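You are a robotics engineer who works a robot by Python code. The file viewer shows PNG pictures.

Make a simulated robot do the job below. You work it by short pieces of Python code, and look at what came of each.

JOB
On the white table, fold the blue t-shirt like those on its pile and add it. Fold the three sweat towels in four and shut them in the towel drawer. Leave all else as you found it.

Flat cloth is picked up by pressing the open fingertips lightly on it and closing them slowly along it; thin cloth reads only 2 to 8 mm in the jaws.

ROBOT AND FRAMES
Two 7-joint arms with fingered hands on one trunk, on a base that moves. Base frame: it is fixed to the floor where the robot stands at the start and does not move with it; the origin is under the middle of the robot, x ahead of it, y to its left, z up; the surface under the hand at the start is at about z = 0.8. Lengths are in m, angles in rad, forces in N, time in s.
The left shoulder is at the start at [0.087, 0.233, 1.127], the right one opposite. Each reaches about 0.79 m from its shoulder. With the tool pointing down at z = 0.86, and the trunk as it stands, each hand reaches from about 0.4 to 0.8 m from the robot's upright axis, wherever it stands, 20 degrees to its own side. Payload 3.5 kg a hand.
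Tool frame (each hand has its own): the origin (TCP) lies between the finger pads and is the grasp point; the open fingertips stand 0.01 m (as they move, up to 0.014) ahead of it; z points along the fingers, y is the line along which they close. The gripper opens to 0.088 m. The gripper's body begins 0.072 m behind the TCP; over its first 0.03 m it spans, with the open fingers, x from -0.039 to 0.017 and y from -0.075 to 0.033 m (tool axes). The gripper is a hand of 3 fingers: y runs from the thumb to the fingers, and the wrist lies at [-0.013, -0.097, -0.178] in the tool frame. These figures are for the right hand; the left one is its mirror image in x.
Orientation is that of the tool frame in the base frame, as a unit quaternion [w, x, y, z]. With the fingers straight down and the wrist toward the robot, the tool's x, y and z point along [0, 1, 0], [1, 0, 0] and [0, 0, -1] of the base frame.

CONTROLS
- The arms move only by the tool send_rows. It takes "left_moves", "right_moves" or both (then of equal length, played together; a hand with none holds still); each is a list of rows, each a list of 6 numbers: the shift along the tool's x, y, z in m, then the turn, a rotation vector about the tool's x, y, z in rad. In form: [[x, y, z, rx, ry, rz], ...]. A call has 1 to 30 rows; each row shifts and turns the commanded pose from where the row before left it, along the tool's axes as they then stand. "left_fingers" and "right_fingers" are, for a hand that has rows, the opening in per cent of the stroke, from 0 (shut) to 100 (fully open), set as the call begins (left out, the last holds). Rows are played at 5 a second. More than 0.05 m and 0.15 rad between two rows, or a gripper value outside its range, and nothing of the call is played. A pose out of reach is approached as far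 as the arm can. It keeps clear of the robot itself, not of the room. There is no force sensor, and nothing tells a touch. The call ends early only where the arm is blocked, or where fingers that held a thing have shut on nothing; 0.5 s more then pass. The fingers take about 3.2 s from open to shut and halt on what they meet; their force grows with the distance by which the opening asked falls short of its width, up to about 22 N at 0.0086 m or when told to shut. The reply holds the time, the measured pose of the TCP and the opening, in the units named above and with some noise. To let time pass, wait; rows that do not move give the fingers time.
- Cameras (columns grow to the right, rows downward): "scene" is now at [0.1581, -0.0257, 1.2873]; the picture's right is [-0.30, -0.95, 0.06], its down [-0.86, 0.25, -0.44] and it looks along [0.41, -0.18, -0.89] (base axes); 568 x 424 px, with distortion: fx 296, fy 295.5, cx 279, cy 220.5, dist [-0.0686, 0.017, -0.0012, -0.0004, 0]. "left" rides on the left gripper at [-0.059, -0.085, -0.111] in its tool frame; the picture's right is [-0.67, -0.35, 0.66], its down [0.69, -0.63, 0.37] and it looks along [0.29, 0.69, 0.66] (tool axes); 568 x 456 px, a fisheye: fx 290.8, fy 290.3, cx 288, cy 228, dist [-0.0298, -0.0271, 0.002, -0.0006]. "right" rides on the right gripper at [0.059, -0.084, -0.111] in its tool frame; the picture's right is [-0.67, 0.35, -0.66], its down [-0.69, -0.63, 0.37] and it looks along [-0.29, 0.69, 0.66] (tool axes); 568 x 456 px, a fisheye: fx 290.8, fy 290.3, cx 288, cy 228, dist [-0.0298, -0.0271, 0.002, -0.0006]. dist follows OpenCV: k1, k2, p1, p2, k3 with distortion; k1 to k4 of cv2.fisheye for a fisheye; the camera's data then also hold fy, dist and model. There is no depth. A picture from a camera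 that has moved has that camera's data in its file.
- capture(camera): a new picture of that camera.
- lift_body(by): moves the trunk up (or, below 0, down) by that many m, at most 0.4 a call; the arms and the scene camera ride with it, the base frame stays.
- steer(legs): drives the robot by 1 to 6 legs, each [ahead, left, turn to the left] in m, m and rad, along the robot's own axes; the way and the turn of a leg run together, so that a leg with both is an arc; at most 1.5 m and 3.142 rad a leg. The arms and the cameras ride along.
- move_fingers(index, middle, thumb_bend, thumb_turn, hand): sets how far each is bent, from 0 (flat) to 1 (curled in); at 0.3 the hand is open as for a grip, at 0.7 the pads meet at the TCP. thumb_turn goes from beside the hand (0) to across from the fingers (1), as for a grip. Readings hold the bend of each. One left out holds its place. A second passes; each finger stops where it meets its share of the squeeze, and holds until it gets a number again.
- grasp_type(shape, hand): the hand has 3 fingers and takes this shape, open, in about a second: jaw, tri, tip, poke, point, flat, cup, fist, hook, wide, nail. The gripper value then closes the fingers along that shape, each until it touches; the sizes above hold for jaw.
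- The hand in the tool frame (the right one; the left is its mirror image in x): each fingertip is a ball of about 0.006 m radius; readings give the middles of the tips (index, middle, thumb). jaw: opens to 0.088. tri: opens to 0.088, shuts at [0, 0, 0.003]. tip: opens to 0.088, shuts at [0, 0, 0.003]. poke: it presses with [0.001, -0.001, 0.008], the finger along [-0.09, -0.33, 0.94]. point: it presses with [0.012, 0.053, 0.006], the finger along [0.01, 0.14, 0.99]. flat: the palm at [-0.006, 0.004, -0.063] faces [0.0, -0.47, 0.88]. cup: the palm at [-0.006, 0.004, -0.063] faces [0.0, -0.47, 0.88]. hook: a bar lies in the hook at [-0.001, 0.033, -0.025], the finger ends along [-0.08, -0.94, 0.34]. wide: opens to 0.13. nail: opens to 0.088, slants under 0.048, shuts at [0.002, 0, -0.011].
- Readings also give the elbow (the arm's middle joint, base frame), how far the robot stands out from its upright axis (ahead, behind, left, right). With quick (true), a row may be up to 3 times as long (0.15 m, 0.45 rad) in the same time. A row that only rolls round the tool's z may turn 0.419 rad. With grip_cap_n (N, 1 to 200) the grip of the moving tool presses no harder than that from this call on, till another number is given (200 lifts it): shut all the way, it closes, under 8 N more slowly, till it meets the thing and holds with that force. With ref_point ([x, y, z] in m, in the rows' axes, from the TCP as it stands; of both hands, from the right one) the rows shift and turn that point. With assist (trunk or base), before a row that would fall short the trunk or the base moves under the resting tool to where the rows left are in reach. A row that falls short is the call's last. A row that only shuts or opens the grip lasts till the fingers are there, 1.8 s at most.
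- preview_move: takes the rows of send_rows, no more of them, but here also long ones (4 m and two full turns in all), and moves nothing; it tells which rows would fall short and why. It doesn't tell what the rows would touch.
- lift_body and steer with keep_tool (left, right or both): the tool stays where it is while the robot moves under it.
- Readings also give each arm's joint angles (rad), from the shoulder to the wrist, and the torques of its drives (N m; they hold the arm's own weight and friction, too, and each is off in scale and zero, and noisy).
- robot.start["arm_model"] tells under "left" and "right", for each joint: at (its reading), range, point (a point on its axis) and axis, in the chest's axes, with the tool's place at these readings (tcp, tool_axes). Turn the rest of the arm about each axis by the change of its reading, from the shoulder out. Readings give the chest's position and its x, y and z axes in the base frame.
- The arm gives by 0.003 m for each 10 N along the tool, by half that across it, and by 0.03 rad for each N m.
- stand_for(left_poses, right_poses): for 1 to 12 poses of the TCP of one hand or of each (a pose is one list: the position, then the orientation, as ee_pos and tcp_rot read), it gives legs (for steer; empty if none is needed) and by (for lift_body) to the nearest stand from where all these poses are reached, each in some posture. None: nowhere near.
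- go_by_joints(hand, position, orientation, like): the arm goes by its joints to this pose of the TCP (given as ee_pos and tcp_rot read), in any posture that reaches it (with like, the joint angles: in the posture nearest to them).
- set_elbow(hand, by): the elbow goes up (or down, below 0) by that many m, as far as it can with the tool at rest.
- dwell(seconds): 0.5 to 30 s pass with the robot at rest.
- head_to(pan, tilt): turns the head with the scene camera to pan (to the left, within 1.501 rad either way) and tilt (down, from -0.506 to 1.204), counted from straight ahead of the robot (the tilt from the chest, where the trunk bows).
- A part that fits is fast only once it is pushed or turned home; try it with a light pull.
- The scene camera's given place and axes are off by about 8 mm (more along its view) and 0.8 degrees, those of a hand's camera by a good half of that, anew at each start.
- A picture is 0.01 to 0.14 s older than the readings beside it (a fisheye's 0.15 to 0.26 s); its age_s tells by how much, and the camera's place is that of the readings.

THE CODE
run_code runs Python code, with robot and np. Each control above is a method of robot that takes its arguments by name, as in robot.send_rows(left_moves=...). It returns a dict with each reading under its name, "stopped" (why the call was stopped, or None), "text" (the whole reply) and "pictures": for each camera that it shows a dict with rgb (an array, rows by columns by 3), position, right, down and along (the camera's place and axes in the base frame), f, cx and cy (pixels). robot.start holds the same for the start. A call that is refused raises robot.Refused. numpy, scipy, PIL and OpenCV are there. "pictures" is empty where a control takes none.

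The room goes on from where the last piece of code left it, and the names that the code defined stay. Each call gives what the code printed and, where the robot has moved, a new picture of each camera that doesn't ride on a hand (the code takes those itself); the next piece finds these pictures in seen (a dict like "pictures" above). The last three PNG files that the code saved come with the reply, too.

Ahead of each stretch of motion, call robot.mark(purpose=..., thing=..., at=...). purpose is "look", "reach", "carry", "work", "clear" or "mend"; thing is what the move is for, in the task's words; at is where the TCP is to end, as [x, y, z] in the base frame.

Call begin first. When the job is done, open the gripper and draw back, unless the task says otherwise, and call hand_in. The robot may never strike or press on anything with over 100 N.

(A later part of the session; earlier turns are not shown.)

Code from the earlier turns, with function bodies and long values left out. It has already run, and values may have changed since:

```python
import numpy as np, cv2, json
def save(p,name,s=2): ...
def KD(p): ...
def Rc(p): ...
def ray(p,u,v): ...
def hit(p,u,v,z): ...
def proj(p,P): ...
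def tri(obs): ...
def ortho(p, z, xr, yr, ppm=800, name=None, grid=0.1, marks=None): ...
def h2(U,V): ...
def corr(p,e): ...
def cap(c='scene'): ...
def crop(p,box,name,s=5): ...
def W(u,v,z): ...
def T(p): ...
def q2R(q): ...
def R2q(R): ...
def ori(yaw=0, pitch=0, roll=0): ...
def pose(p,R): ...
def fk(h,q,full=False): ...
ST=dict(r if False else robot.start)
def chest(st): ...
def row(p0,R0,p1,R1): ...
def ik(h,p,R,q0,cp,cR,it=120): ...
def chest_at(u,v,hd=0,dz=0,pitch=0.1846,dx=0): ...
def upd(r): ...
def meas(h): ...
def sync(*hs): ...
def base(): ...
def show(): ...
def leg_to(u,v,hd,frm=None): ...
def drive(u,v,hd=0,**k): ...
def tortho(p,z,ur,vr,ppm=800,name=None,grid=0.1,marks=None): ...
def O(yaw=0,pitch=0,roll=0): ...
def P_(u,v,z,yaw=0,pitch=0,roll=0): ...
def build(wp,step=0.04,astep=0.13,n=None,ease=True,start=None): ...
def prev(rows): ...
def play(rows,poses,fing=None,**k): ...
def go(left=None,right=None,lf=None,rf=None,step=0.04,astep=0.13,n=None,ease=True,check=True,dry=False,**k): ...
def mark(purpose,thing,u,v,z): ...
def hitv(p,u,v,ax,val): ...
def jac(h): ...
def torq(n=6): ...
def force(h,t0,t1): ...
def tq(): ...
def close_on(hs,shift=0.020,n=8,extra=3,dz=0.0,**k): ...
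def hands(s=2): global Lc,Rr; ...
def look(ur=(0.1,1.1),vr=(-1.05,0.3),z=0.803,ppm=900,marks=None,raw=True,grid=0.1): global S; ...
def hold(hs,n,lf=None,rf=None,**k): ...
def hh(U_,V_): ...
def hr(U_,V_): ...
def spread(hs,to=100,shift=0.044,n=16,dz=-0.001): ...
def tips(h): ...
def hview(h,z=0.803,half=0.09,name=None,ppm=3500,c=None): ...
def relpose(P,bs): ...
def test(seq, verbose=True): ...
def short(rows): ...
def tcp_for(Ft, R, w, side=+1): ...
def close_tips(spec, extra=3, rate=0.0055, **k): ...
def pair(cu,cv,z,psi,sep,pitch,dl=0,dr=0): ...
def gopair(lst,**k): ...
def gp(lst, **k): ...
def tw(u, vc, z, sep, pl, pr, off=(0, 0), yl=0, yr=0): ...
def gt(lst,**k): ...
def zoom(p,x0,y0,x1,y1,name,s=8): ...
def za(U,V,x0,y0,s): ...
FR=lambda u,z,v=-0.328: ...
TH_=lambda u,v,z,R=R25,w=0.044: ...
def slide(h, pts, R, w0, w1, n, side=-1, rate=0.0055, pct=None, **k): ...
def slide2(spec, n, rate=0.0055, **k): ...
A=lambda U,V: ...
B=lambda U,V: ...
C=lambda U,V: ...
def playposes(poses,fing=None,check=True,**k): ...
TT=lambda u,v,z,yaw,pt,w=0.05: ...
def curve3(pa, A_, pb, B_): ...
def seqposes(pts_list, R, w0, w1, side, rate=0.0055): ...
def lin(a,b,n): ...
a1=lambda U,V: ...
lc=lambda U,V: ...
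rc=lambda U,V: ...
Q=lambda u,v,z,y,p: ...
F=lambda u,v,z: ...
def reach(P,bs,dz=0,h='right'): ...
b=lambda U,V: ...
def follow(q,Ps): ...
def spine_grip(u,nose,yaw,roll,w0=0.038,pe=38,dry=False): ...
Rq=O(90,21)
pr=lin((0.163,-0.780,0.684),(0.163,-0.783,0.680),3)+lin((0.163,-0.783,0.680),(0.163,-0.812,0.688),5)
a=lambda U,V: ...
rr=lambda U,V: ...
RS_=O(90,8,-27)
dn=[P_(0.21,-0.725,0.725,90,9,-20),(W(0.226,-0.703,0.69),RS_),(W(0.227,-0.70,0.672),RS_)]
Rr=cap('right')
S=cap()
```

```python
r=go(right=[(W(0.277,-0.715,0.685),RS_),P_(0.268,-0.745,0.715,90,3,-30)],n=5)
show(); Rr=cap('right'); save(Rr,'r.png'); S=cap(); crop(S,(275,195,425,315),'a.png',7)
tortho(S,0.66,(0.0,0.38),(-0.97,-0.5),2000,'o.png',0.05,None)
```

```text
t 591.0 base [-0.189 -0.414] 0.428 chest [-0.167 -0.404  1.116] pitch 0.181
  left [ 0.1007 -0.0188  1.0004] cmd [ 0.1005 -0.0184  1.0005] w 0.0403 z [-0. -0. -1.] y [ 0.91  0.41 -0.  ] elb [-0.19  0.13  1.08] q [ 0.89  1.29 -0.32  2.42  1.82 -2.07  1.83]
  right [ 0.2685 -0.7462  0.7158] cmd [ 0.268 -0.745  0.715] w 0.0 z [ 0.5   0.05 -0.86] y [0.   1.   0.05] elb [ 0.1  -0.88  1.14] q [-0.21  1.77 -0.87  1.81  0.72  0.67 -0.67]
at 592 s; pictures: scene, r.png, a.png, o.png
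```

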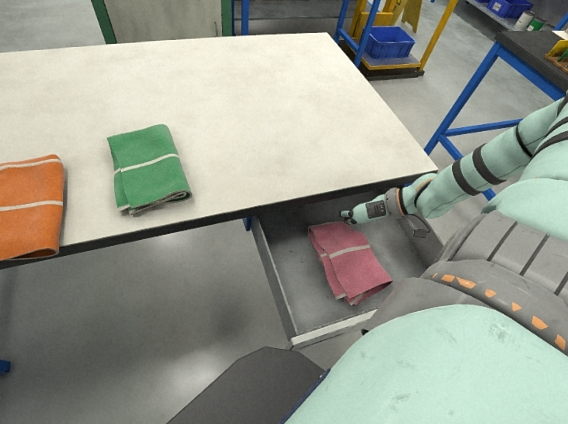

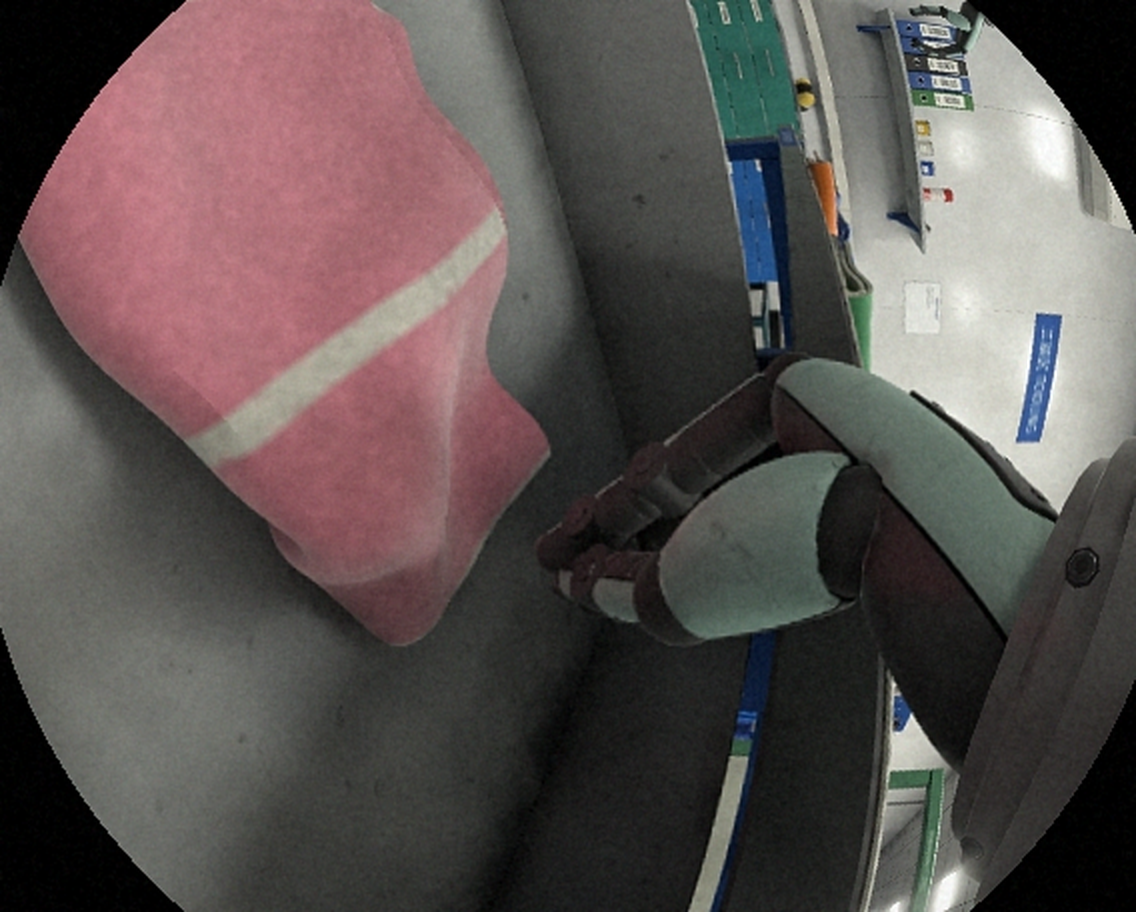

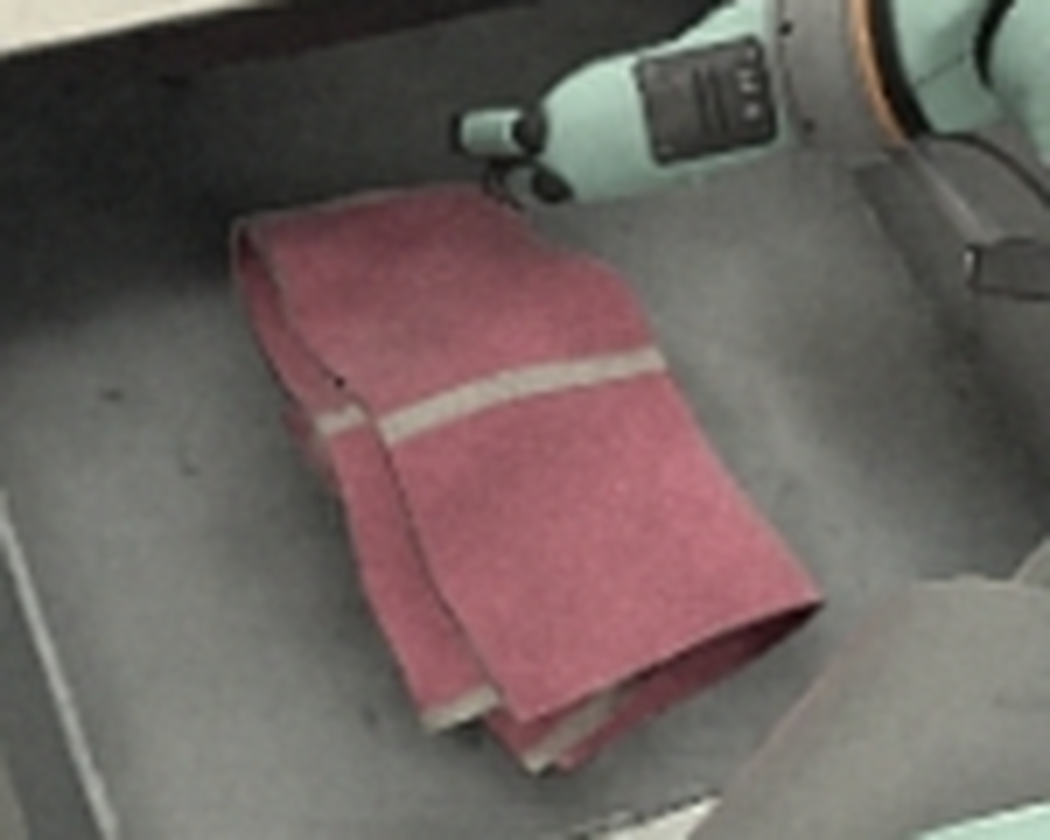

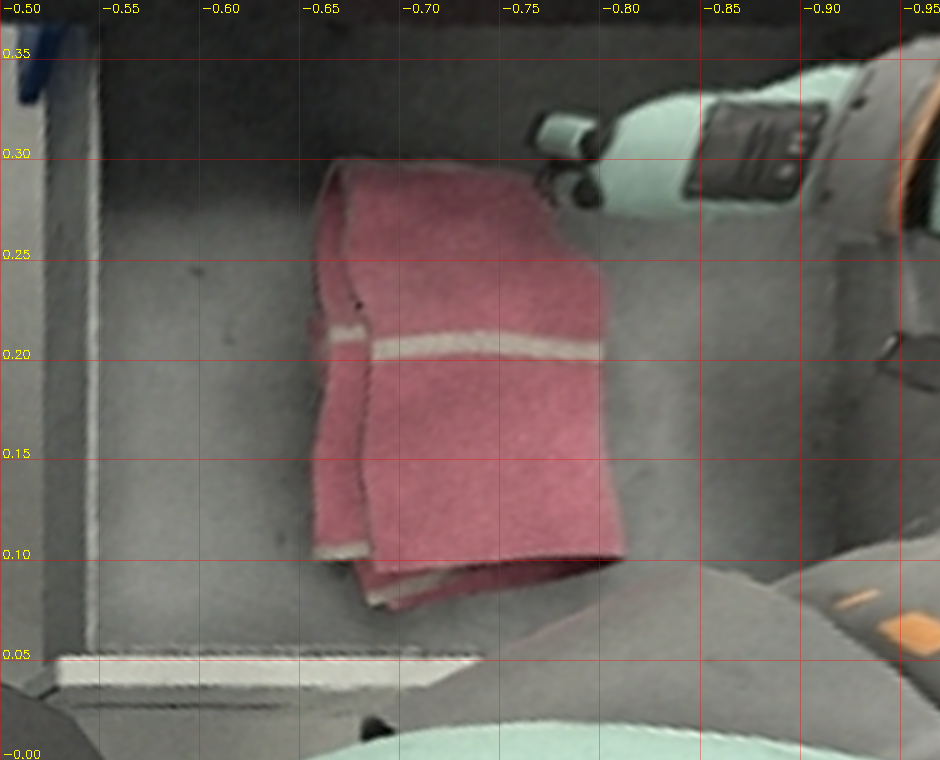

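```python
a=lambda U,V:(S,*za(U,V,275,195,7)); rr=lambda U,V:(Rr,*h2(U,V))
print(T(Rr['position']))
for nm,obs in dict(stripeL=[a(387,432),rr(500,224)],stripeS=[a(660,360),rr(240,425)],farL=[a(243,222),rr(549,450)],farR=[a(480,187),rr(425,630)],hump=[a(620,275),rr(385,560)]).items():
    X,e=tri(obs); print(nm,np.round(T(X),4),np.round(e,4))
A_=[za(U,V,275,195,7) for U,V in [(390,432),(440,410),(490,390),(540,375),(600,366),(655,360)]]
B_=[h2(*p) for p in [(500,224),(470,255),(410,305),(340,355),(280,400),(235,432),(205,452)]]
print(np.round(curve3(S,A_,Rr,B_),3))
```

```text
[ 0.1617 -0.8355  0.775 ]
stripeL [ 0.195  -0.6765  0.6865] [0.0011 0.0011]
stripeS [ 0.1939 -0.7853  0.6837] [0.0003 0.0003]
farL [ 0.2933 -0.6664  0.6706] [0.0001 0.0001]
farR [ 0.2868 -0.763   0.6665] [0.0003 0.0003]
hump [ 0.2271 -0.7815  0.6964] [0.0033 0.0033]
[[ 0.231 -0.721  0.59   0.     4.372]
 [ 0.193 -0.693  0.696  0.     0.06 ]
 [ 0.197 -0.716  0.691  0.     1.327]
 [ 0.197 -0.736  0.691  0.     1.99 ]
 [ 0.197 -0.762  0.685  0.     3.286]
 [ 0.196 -0.786  0.679  0.     5.186]]
at 592 s; pictures: none, as the robot has not moved
```

```python
RPn=O(90,0,6)
seq=[P_(0.19,-0.745,0.74,90,0,-10),(W(0.125,-0.744,0.70),RPn),(W(0.125,-0.744,0.663),RPn)]
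go(right=seq,dry=True)
up=[P_(0.15,-0.75,0.76,90,0,15),P_(0.19,-0.78,0.87,80,0,25)]
go(right=seq+up,dry=True)
for nm,tail in dict(left=[P_(0.2,-0.87,0.87,0,0,25),P_(0.2,-0.83,0.83,0,0,20),P_(0.2,-0.68,0.76,0,0,10),P_(0.2,-0.59,0.663,0,0,0)],
                    right=[P_(0.17,-0.60,0.87,180,0,25),P_(0.17,-0.62,0.83,180,0,20),P_(0.17,-0.78,0.76,180,0,10),P_(0.17,-0.87,0.663,180,0,0)]).items():
    if nm=='right': tail=[P_(0.18,-0.68,0.87,135,0,25)]+tail
    print(nm); go(right=seq+up+tail,step=0.049,astep=0.148,ease=False,dry=True)
```

```text
8 every row is in reach
14 every row is in reach
left
33 every row is in reach
right
36 every row is in reach
at 592 s; pictures: scene
```

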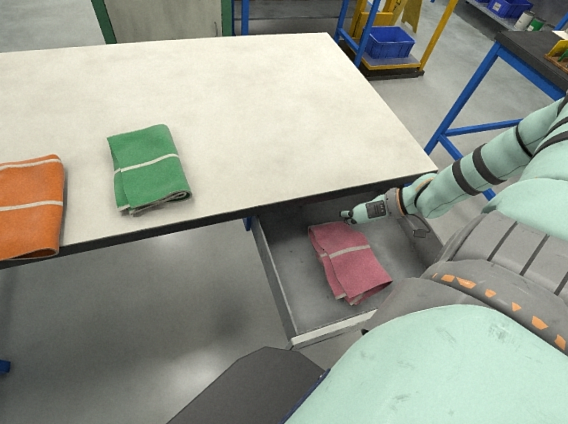

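```python
mark('mend','pink towel',0.127,-0.744,0.663)
r=go(right=[P_(0.19,-0.745,0.735,90,0,-10),(W(0.127,-0.744,0.695),RPn)],rf=72,n=12)
show(); print(np.round(tips('right'),4)); Rr=cap('right'); save(Rr,'r.png')
tortho(Rr,0.66,(0.03,0.23),(-0.85,-0.63),4000,'b.png',0.02,marks=tips('right'))
```

```text
t 594.7 base [-0.189 -0.414] 0.428 chest [-0.167 -0.405  1.116] pitch 0.181
  left [ 0.1007 -0.0188  1.0005] cmd [ 0.1005 -0.0184  1.0005] w 0.0403 z [-0. -0. -1.] y [ 0.91  0.41 -0.  ] elb [-0.19  0.13  1.08] q [ 0.89  1.29 -0.32  2.42  1.82 -2.07  1.83]
  right [ 0.1273 -0.7449  0.6945] cmd [ 0.127 -0.744  0.695] w 0.0658 z [-0.11 -0.   -0.99] y [-0.  1. -0.] elb [ 0.1  -0.87  1.15] q [-0.21  1.8  -0.95  1.91 -0.07  0.57  0.39]
[[ 0.1217 -0.7068  0.6911]
 [ 0.1368 -0.708   0.6891]
 [ 0.1262 -0.7835  0.6918]]
at 595 s; pictures: scene, r.png, b.png
```

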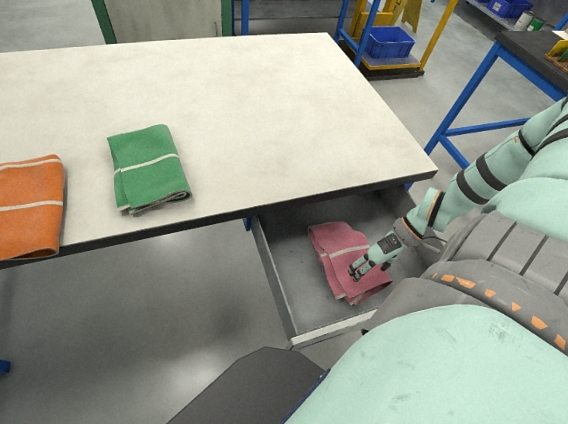

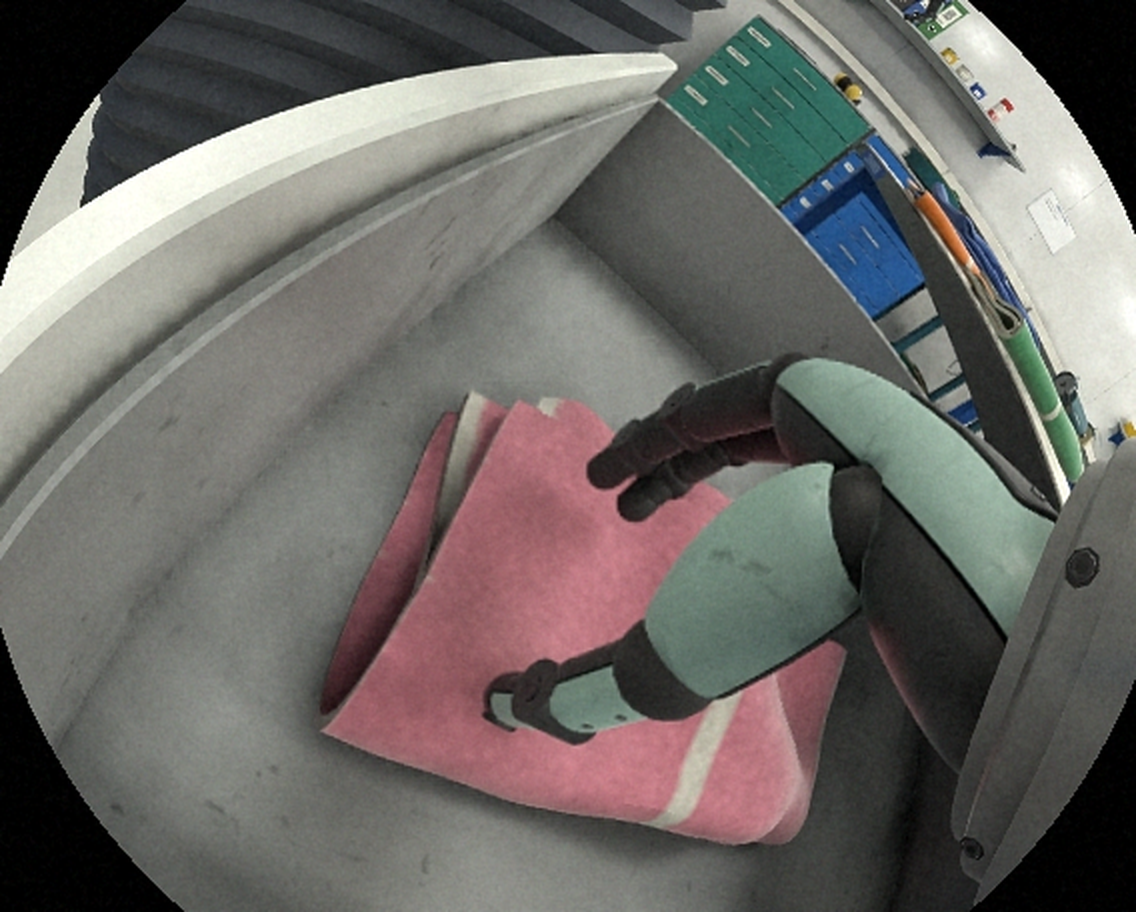

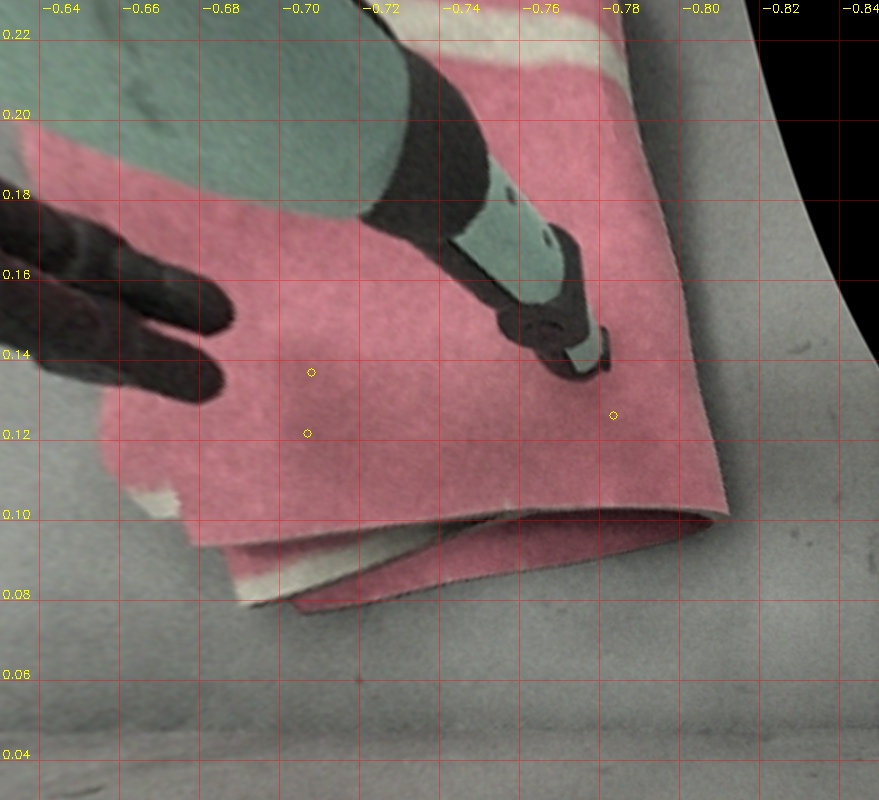

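```python
r=go(right=[(W(0.132,-0.738,0.676),RPn)],n=3,ease=False); tb=tq()
r=go(right=[(W(0.133,-0.738,0.6635),RPn)],n=3,ease=False); F1=force('right',tb,tq()); print(F1,T(meas('right')[0]),np.round(tips('right'),4))
r=hold(['right'],14,rf=0,grip_cap_n=14)
print(ST['right_gripper_width'],ST['right_fingertips'],force('right',tb,tq()))
show(); Rr=cap('right'); save(Rr,'r.png'); S=cap(); crop(S,(275,195,425,315),'a.png',7)
```

```text
[-1.6818  0.2772 10.0757] [ 0.1338 -0.7374  0.667 ] [[ 0.1279 -0.7068  0.6636]
 [ 0.1426 -0.7071  0.6632]
 [ 0.1324 -0.7681  0.6642]]
0.0216 [[0.0054, 0.0148, 0.0037], [-0.0098, 0.0173, 0.0028], [0.0007, -0.0142, 0.0012]] [0.3127 1.4996 9.2966]
t 600.2 base [-0.189 -0.414] 0.428 chest [-0.168 -0.403  1.116] pitch 0.181
  left [ 0.1001 -0.0177  1.0002] cmd [ 0.1005 -0.0184  1.0005] w 0.0403 z [ 0. -0. -1.] y [ 0.91  0.41 -0.  ] elb [-0.19  0.13  1.08] q [ 0.89  1.29 -0.32  2.42  1.82 -2.07  1.83]
  right [ 0.1341 -0.7372  0.6671] cmd [ 0.133  -0.738   0.6635] w 0.0216 z [-0.1   0.   -0.99] y [-0.  1.  0.] elb [ 0.1  -0.88  1.12] q [-0.12  1.69 -0.99  1.83 -0.21  0.56  0.51]
at 600 s; pictures: scene, r.png, a.png
```

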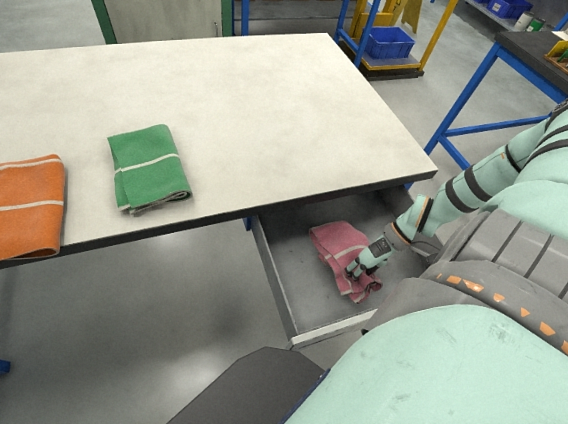

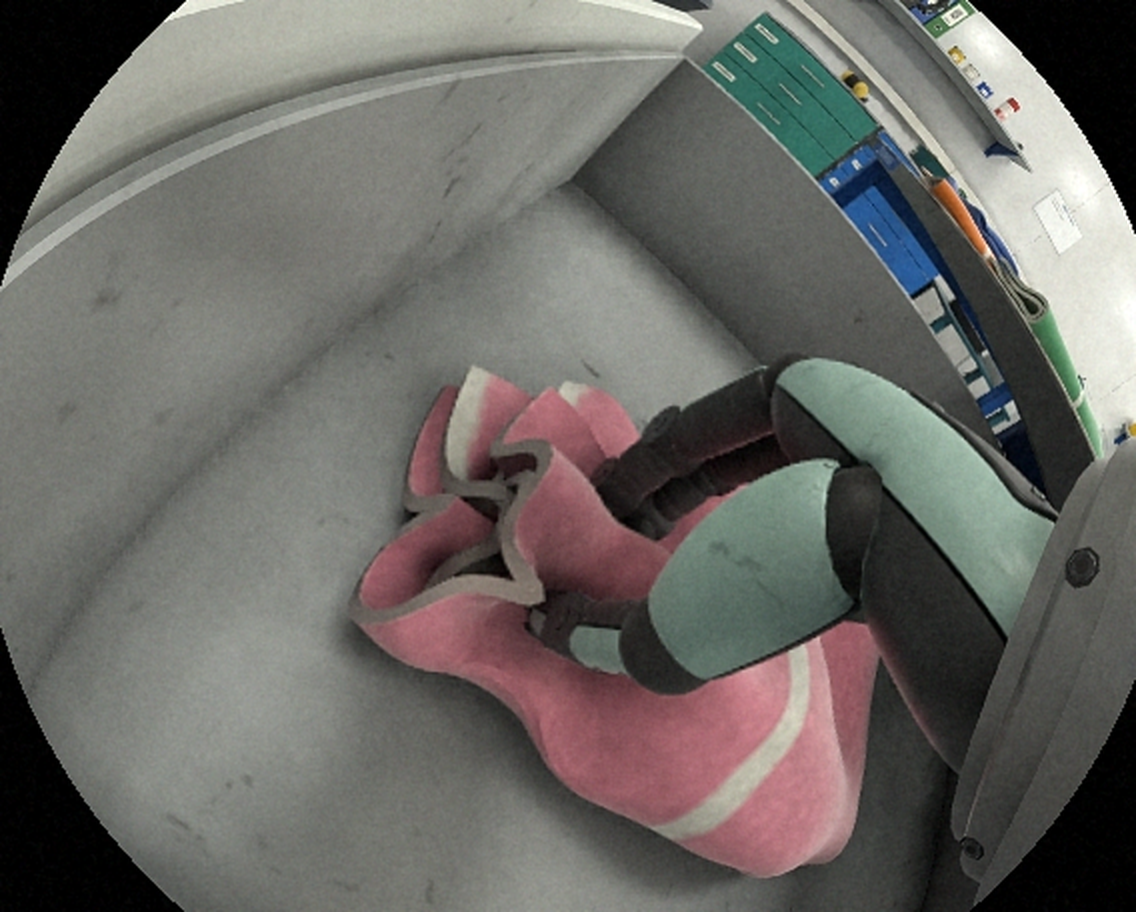

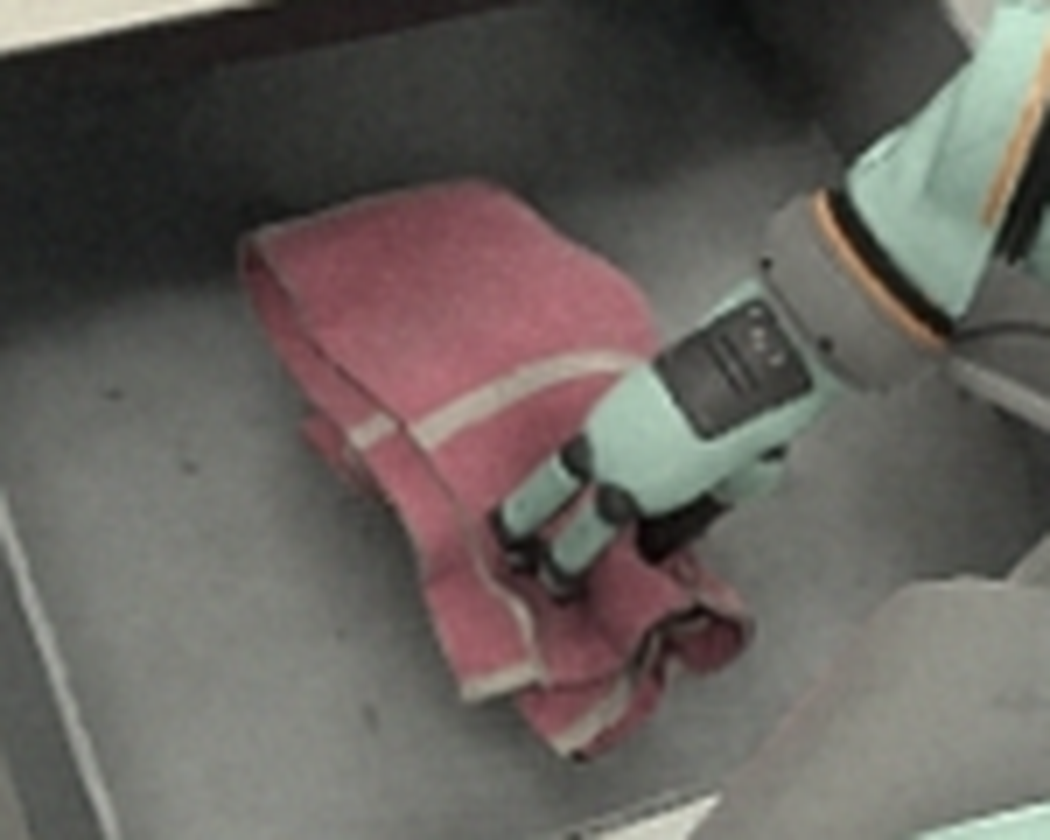

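```python
up=[P_(0.138,-0.738,0.70,90,0,9),P_(0.16,-0.745,0.78,88,0,18),P_(0.19,-0.765,0.875,75,0,28)]
mark('mend','pink towel',0.19,-0.765,0.875)
r=go(right=up,step=0.02)
print(ST['right_gripper_width'],ST['right_fingertips'])
show(); Rr=cap('right'); save(Rr,'r.png'); S=cap(); crop(S,(265,150,455,320),'a.png',6)
```

```text
0.0133 [[0.0055, 0.0118, 0.0022], [-0.0082, 0.0134, 0.0041], [-0.003, -0.0117, 0.0017]]
t 603.5 base [-0.189 -0.414] 0.428 chest [-0.167 -0.404  1.116] pitch 0.182
  left [ 0.1007 -0.0189  1.0005] cmd [ 0.1005 -0.0184  1.0005] w 0.0403 z [-0. -0. -1.] y [ 0.91  0.41 -0.  ] elb [-0.19  0.13  1.08] q [ 0.89  1.29 -0.32  2.43  1.82 -2.07  1.83]
  right [ 0.1901 -0.7657  0.8757] cmd [ 0.19  -0.765  0.875] w 0.0133 z [-0.45  0.12 -0.88] y [ 0.26  0.97 -0.  ] elb [ 0.11 -0.82  1.27] q [-0.04  2.24 -1.02  1.81 -0.2   1.33  0.76]
at 604 s; pictures: scene, r.png, a.png
```

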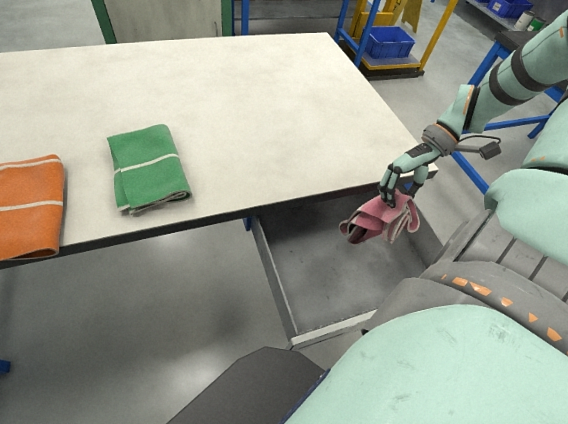

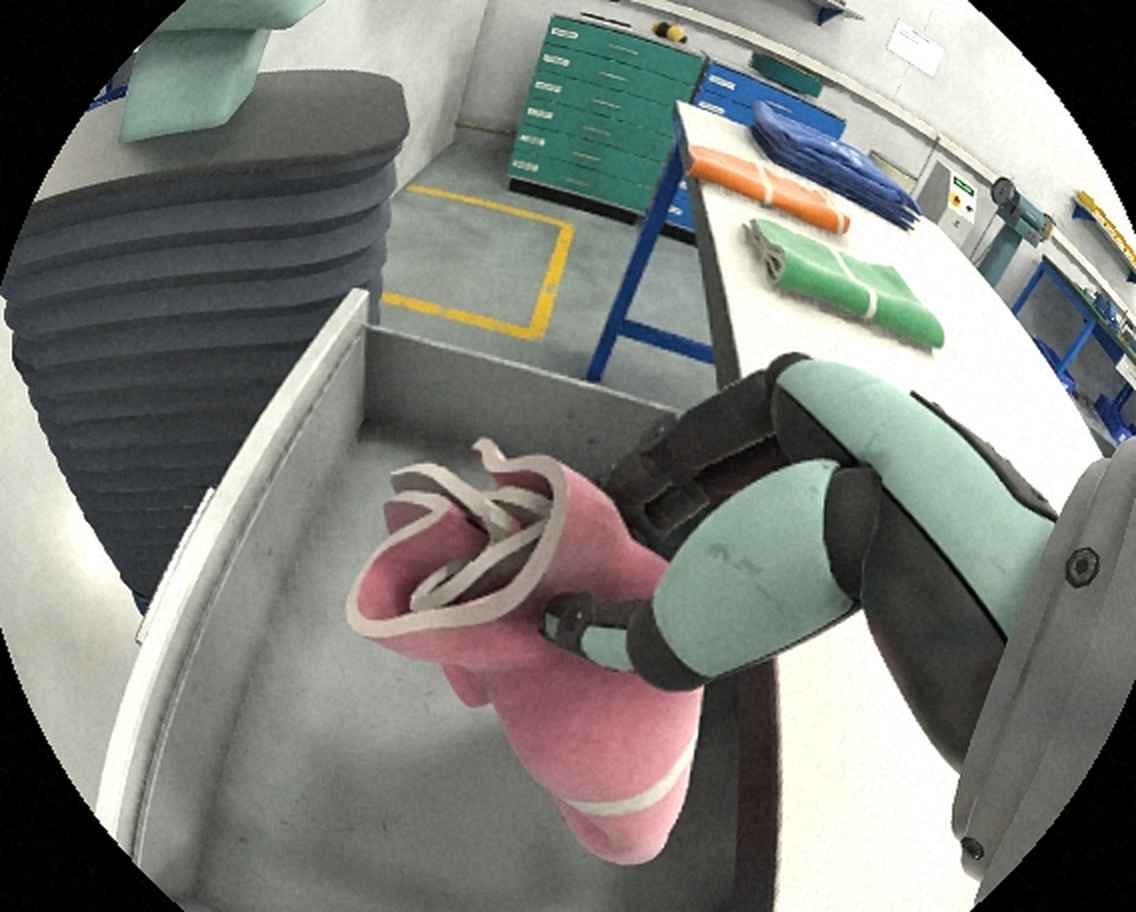

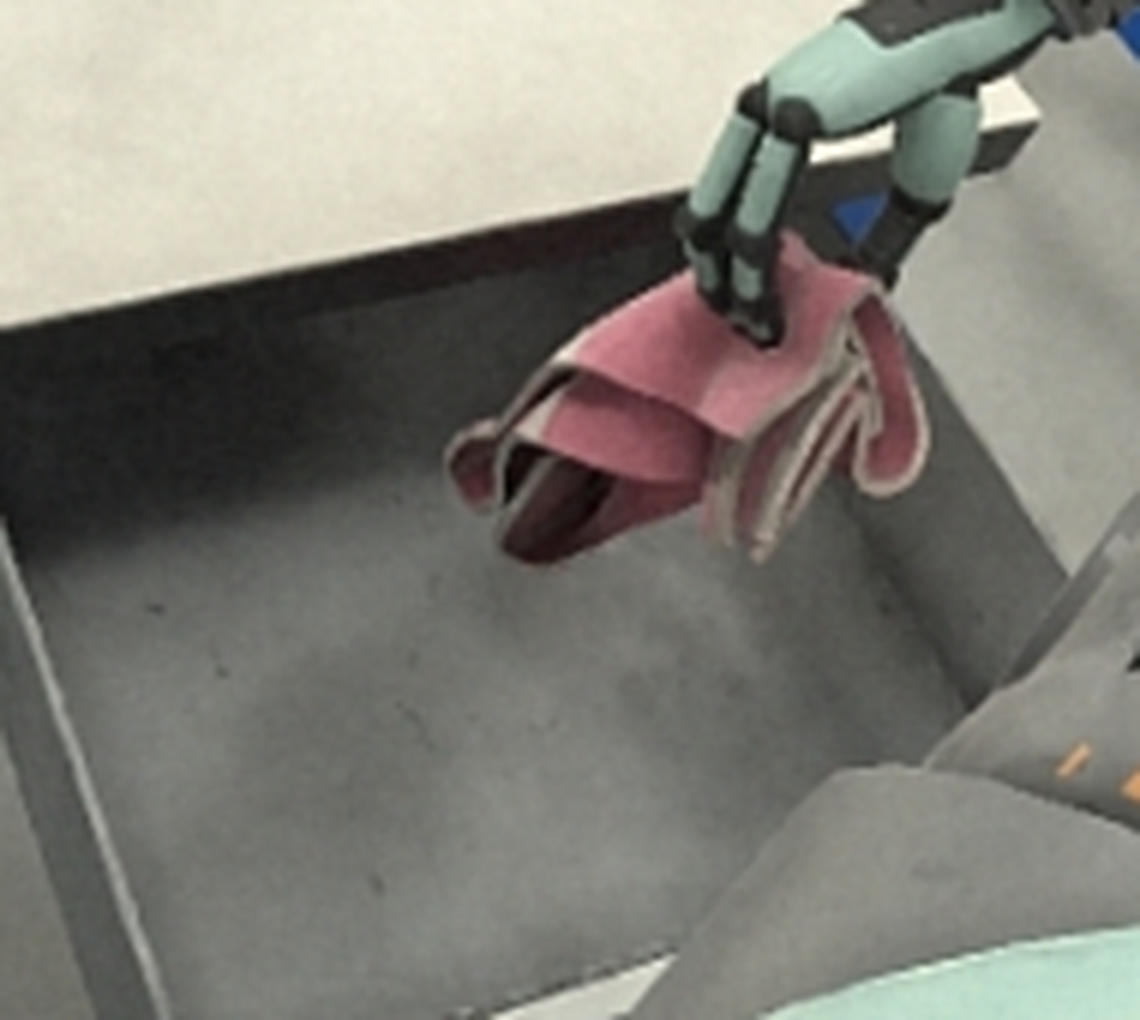

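```python
p0,R0=meas('right')
def fake(P):
    p1,R1=P; d=dict(Rr); M=R1@R0.T
    d['position']=p1+M@(np.array(Rr['position'])-p0)
    for k in('right','down','along'): d[k]=M@np.array(Rr[k])
    return d
fk_=fake(P_(0.2685,-0.7462,0.7158,90,3,-30))
for p in [(595,655),(540,770),(480,885),(560,170)]: print(p,np.round(hitv(fk_,*h2(*p),2,0.644),3))
a=lambda U,V:(S,*za(U,V,265,150,6)); rr=lambda U,V:(Rr,*h2(U,V))
for nm,obs in dict(low=[a(535,562),rr(470,705)]).items():
    X,e=tri(obs); print(nm,np.round(T(X),4),np.round(e,4))
UT=0.20
over=[P_(0.185,-0.85,0.94,45,0,26),P_(0.19,-1.0,0.93,8,0,22),P_(UT,-1.015,0.85,0,0,18)]
comb=[P_(UT,-0.93,0.835,0,0,15),P_(UT,-0.83,0.80,0,0,10),P_(UT+0.01,-0.72,0.745,0,0,5),P_(UT+0.02,-0.63,0.69,0,0,0),P_(UT+0.025,-0.59,0.668,0,0,0)]
go(right=over,dry=True); go(right=over+comb,dry=True)
```

```text
(595, 655) [ 0.47  -0.655  0.644]
(540, 770) [ 0.454 -0.747  0.644]
(480, 885) [ 0.44  -0.825  0.644]
(560, 170) [ 0.206 -0.508  0.644]
low [ 0.1929 -0.7481  0.6954] [0.0139 0.0139]
14 every row is in reach
25 every row is in reach
at 604 s; pictures: scene
```

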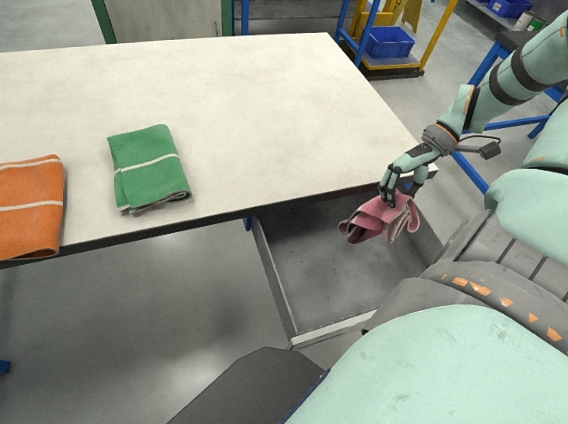

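```python
mark('mend','pink towel',UT+0.025,-0.59,0.668)
r=go(right=over,step=0.03)
S=cap(); save(S,'s.png')
r=go(right=comb[:2],step=0.02)
print(ST['right_gripper_width'],ST['right_fingertips'])
show(); Rr=cap('right'); save(Rr,'r.png'); S=cap(); crop(S,(295,150,485,320),'a.png',6)
```

```text
0.01 [[0.0053, 0.009, 0.0018], [-0.009, 0.0118, 0.0037], [-0.0078, -0.0091, 0.0015]]
t 611.0 base [-0.189 -0.414] 0.428 chest [-0.168 -0.405  1.116] pitch 0.18
  left [ 0.1004 -0.0189  1.0005] cmd [ 0.1005 -0.0184  1.0005] w 0.0403 z [-0. -0. -1.] y [ 0.91  0.41 -0.  ] elb [-0.19  0.13  1.08] q [ 0.89  1.29 -0.32  2.42  1.82 -2.07  1.83]
  right [ 0.1996 -0.8307  0.8007] cmd [ 0.2  -0.83  0.8 ] w 0.01 z [-0.    0.18 -0.98] y [ 1. -0. -0.] elb [ 0.09 -0.84  1.26] q [ 0.19  2.19 -1.6   2.16  1.56  0.79  0.13]
at 611 s; pictures: scene, s.png, r.png, a.png
```

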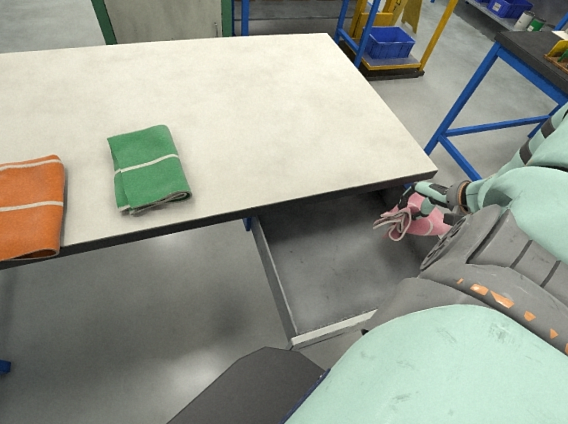

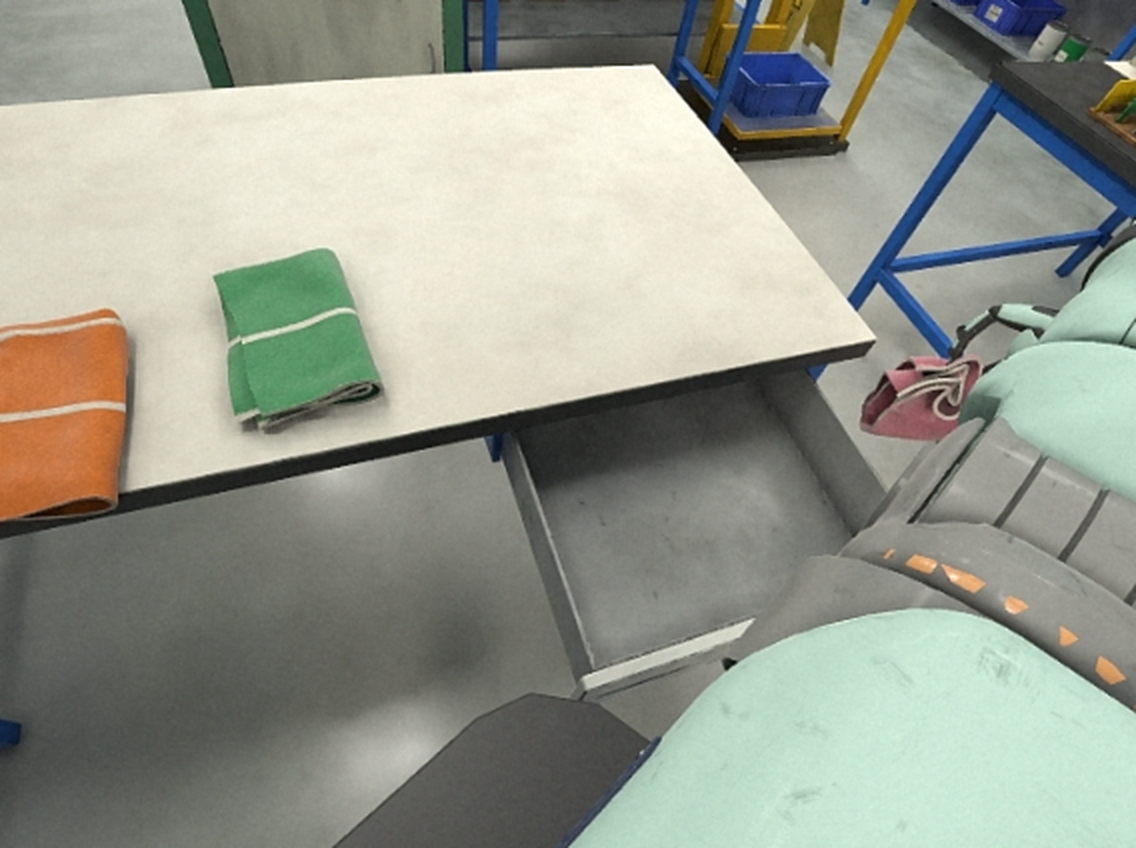

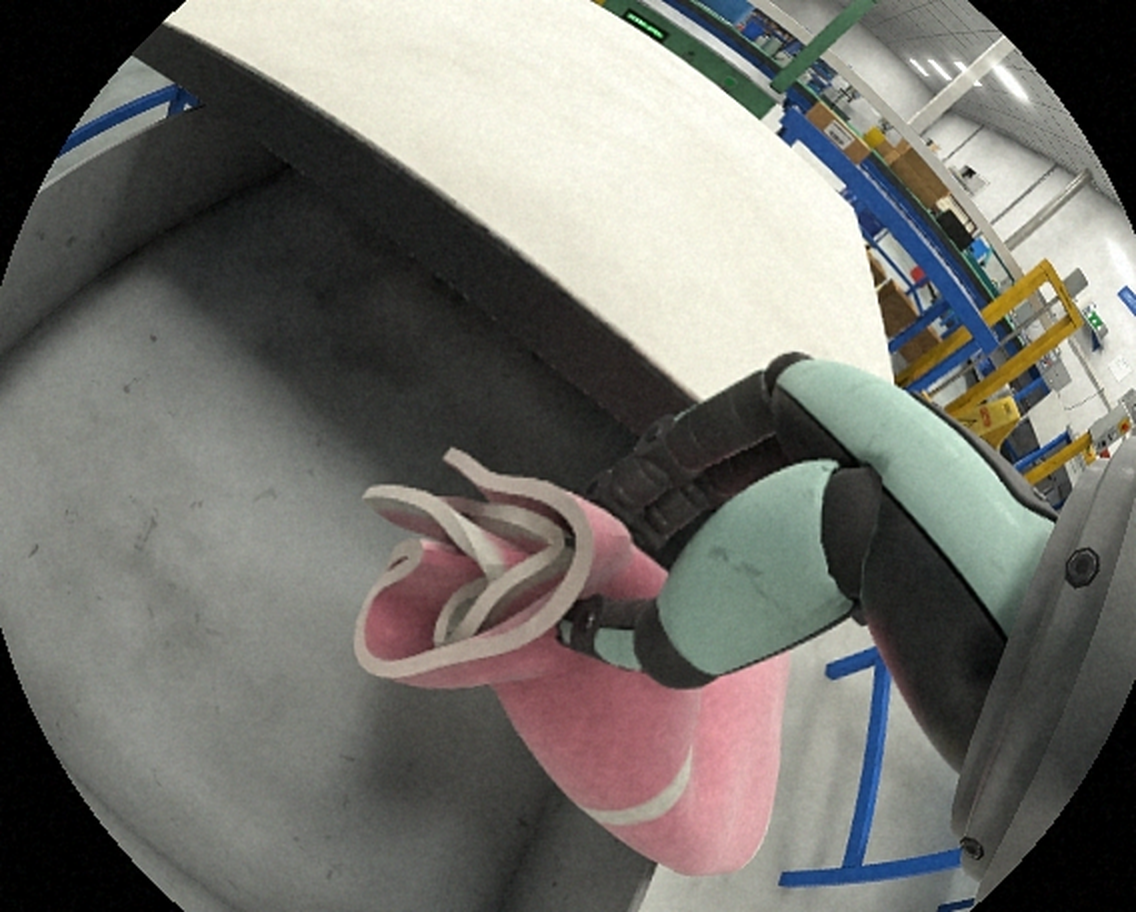

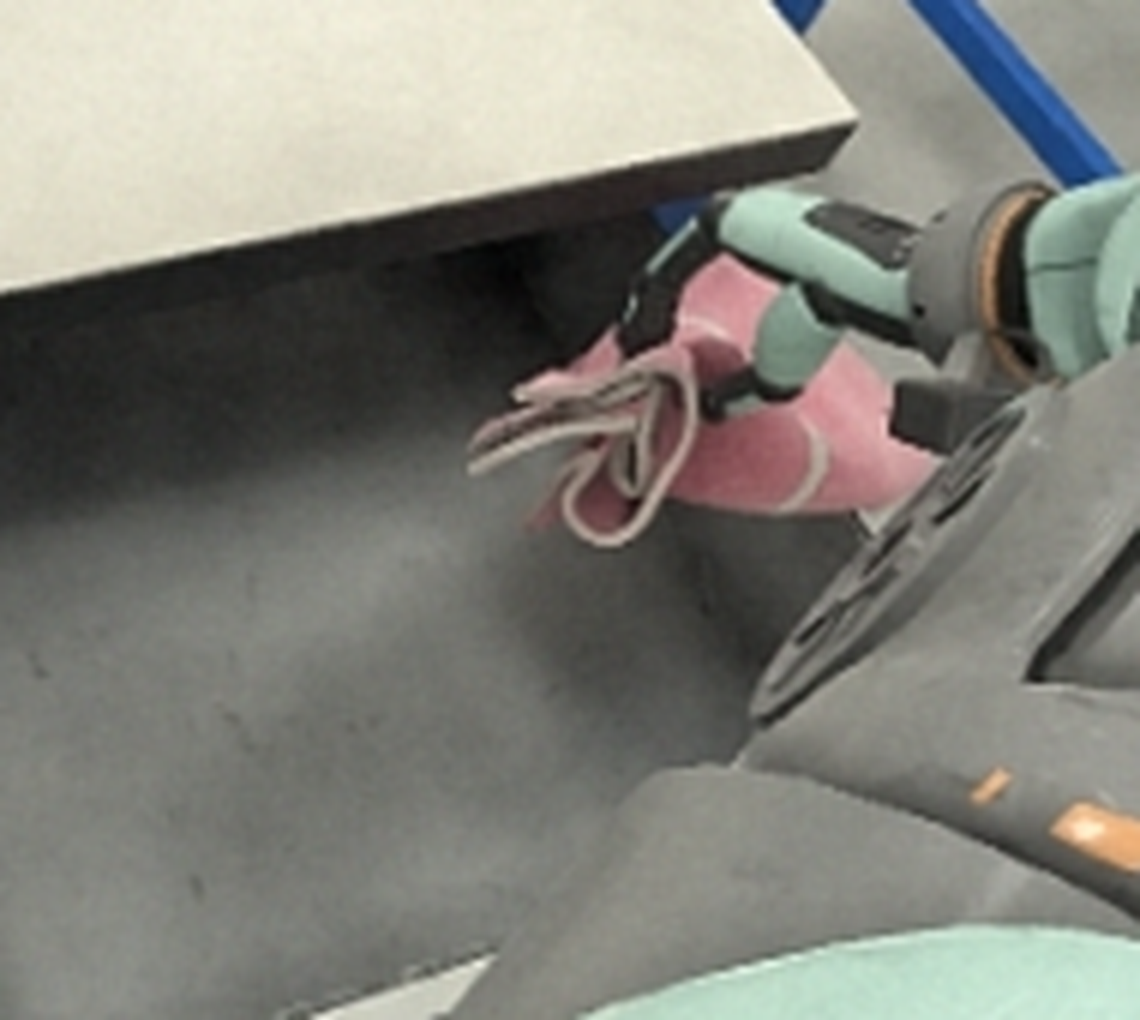

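```python
r=go(right=[P_(0.208,-0.73,0.765,0,0,6),P_(0.228,-0.615,0.735,0,0,0)],step=0.02)
print(ST['right_gripper_width'],ST['right_fingertips'])
show(); Rr=cap('right'); save(Rr,'r.png'); S=cap(); crop(S,(245,175,435,330),'a.png',6)
tortho(S,0.66,(0.0,0.38),(-0.97,-0.5),2000,'o.png',0.05,None)
```

```text
0.0095 [[0.0053, 0.009, 0.0018], [-0.009, 0.0118, 0.0037], [-0.0072, -0.0108, 0.0013]]
t 614.7 base [-0.189 -0.414] 0.428 chest [-0.167 -0.404  1.116] pitch 0.181
  left [ 0.1005 -0.0185  1.0005] cmd [ 0.1005 -0.0184  1.0005] w 0.0403 z [ 0. -0. -1.] y [0.91 0.41 0.  ] elb [-0.19  0.13  1.08] q [ 0.89  1.29 -0.32  2.43  1.82 -2.07  1.83]
  right [ 0.2287 -0.6155  0.7352] cmd [ 0.228 -0.615  0.735] w 0.0095 z [ 0.01 -0.   -1.  ] y [ 1.   -0.01  0.01] elb [ 0.15 -0.85  1.09] q [ 0.45  1.59 -1.28  2.46  2.7   1.41 -1.47]
at 615 s; pictures: scene, r.png, a.png, o.png
```

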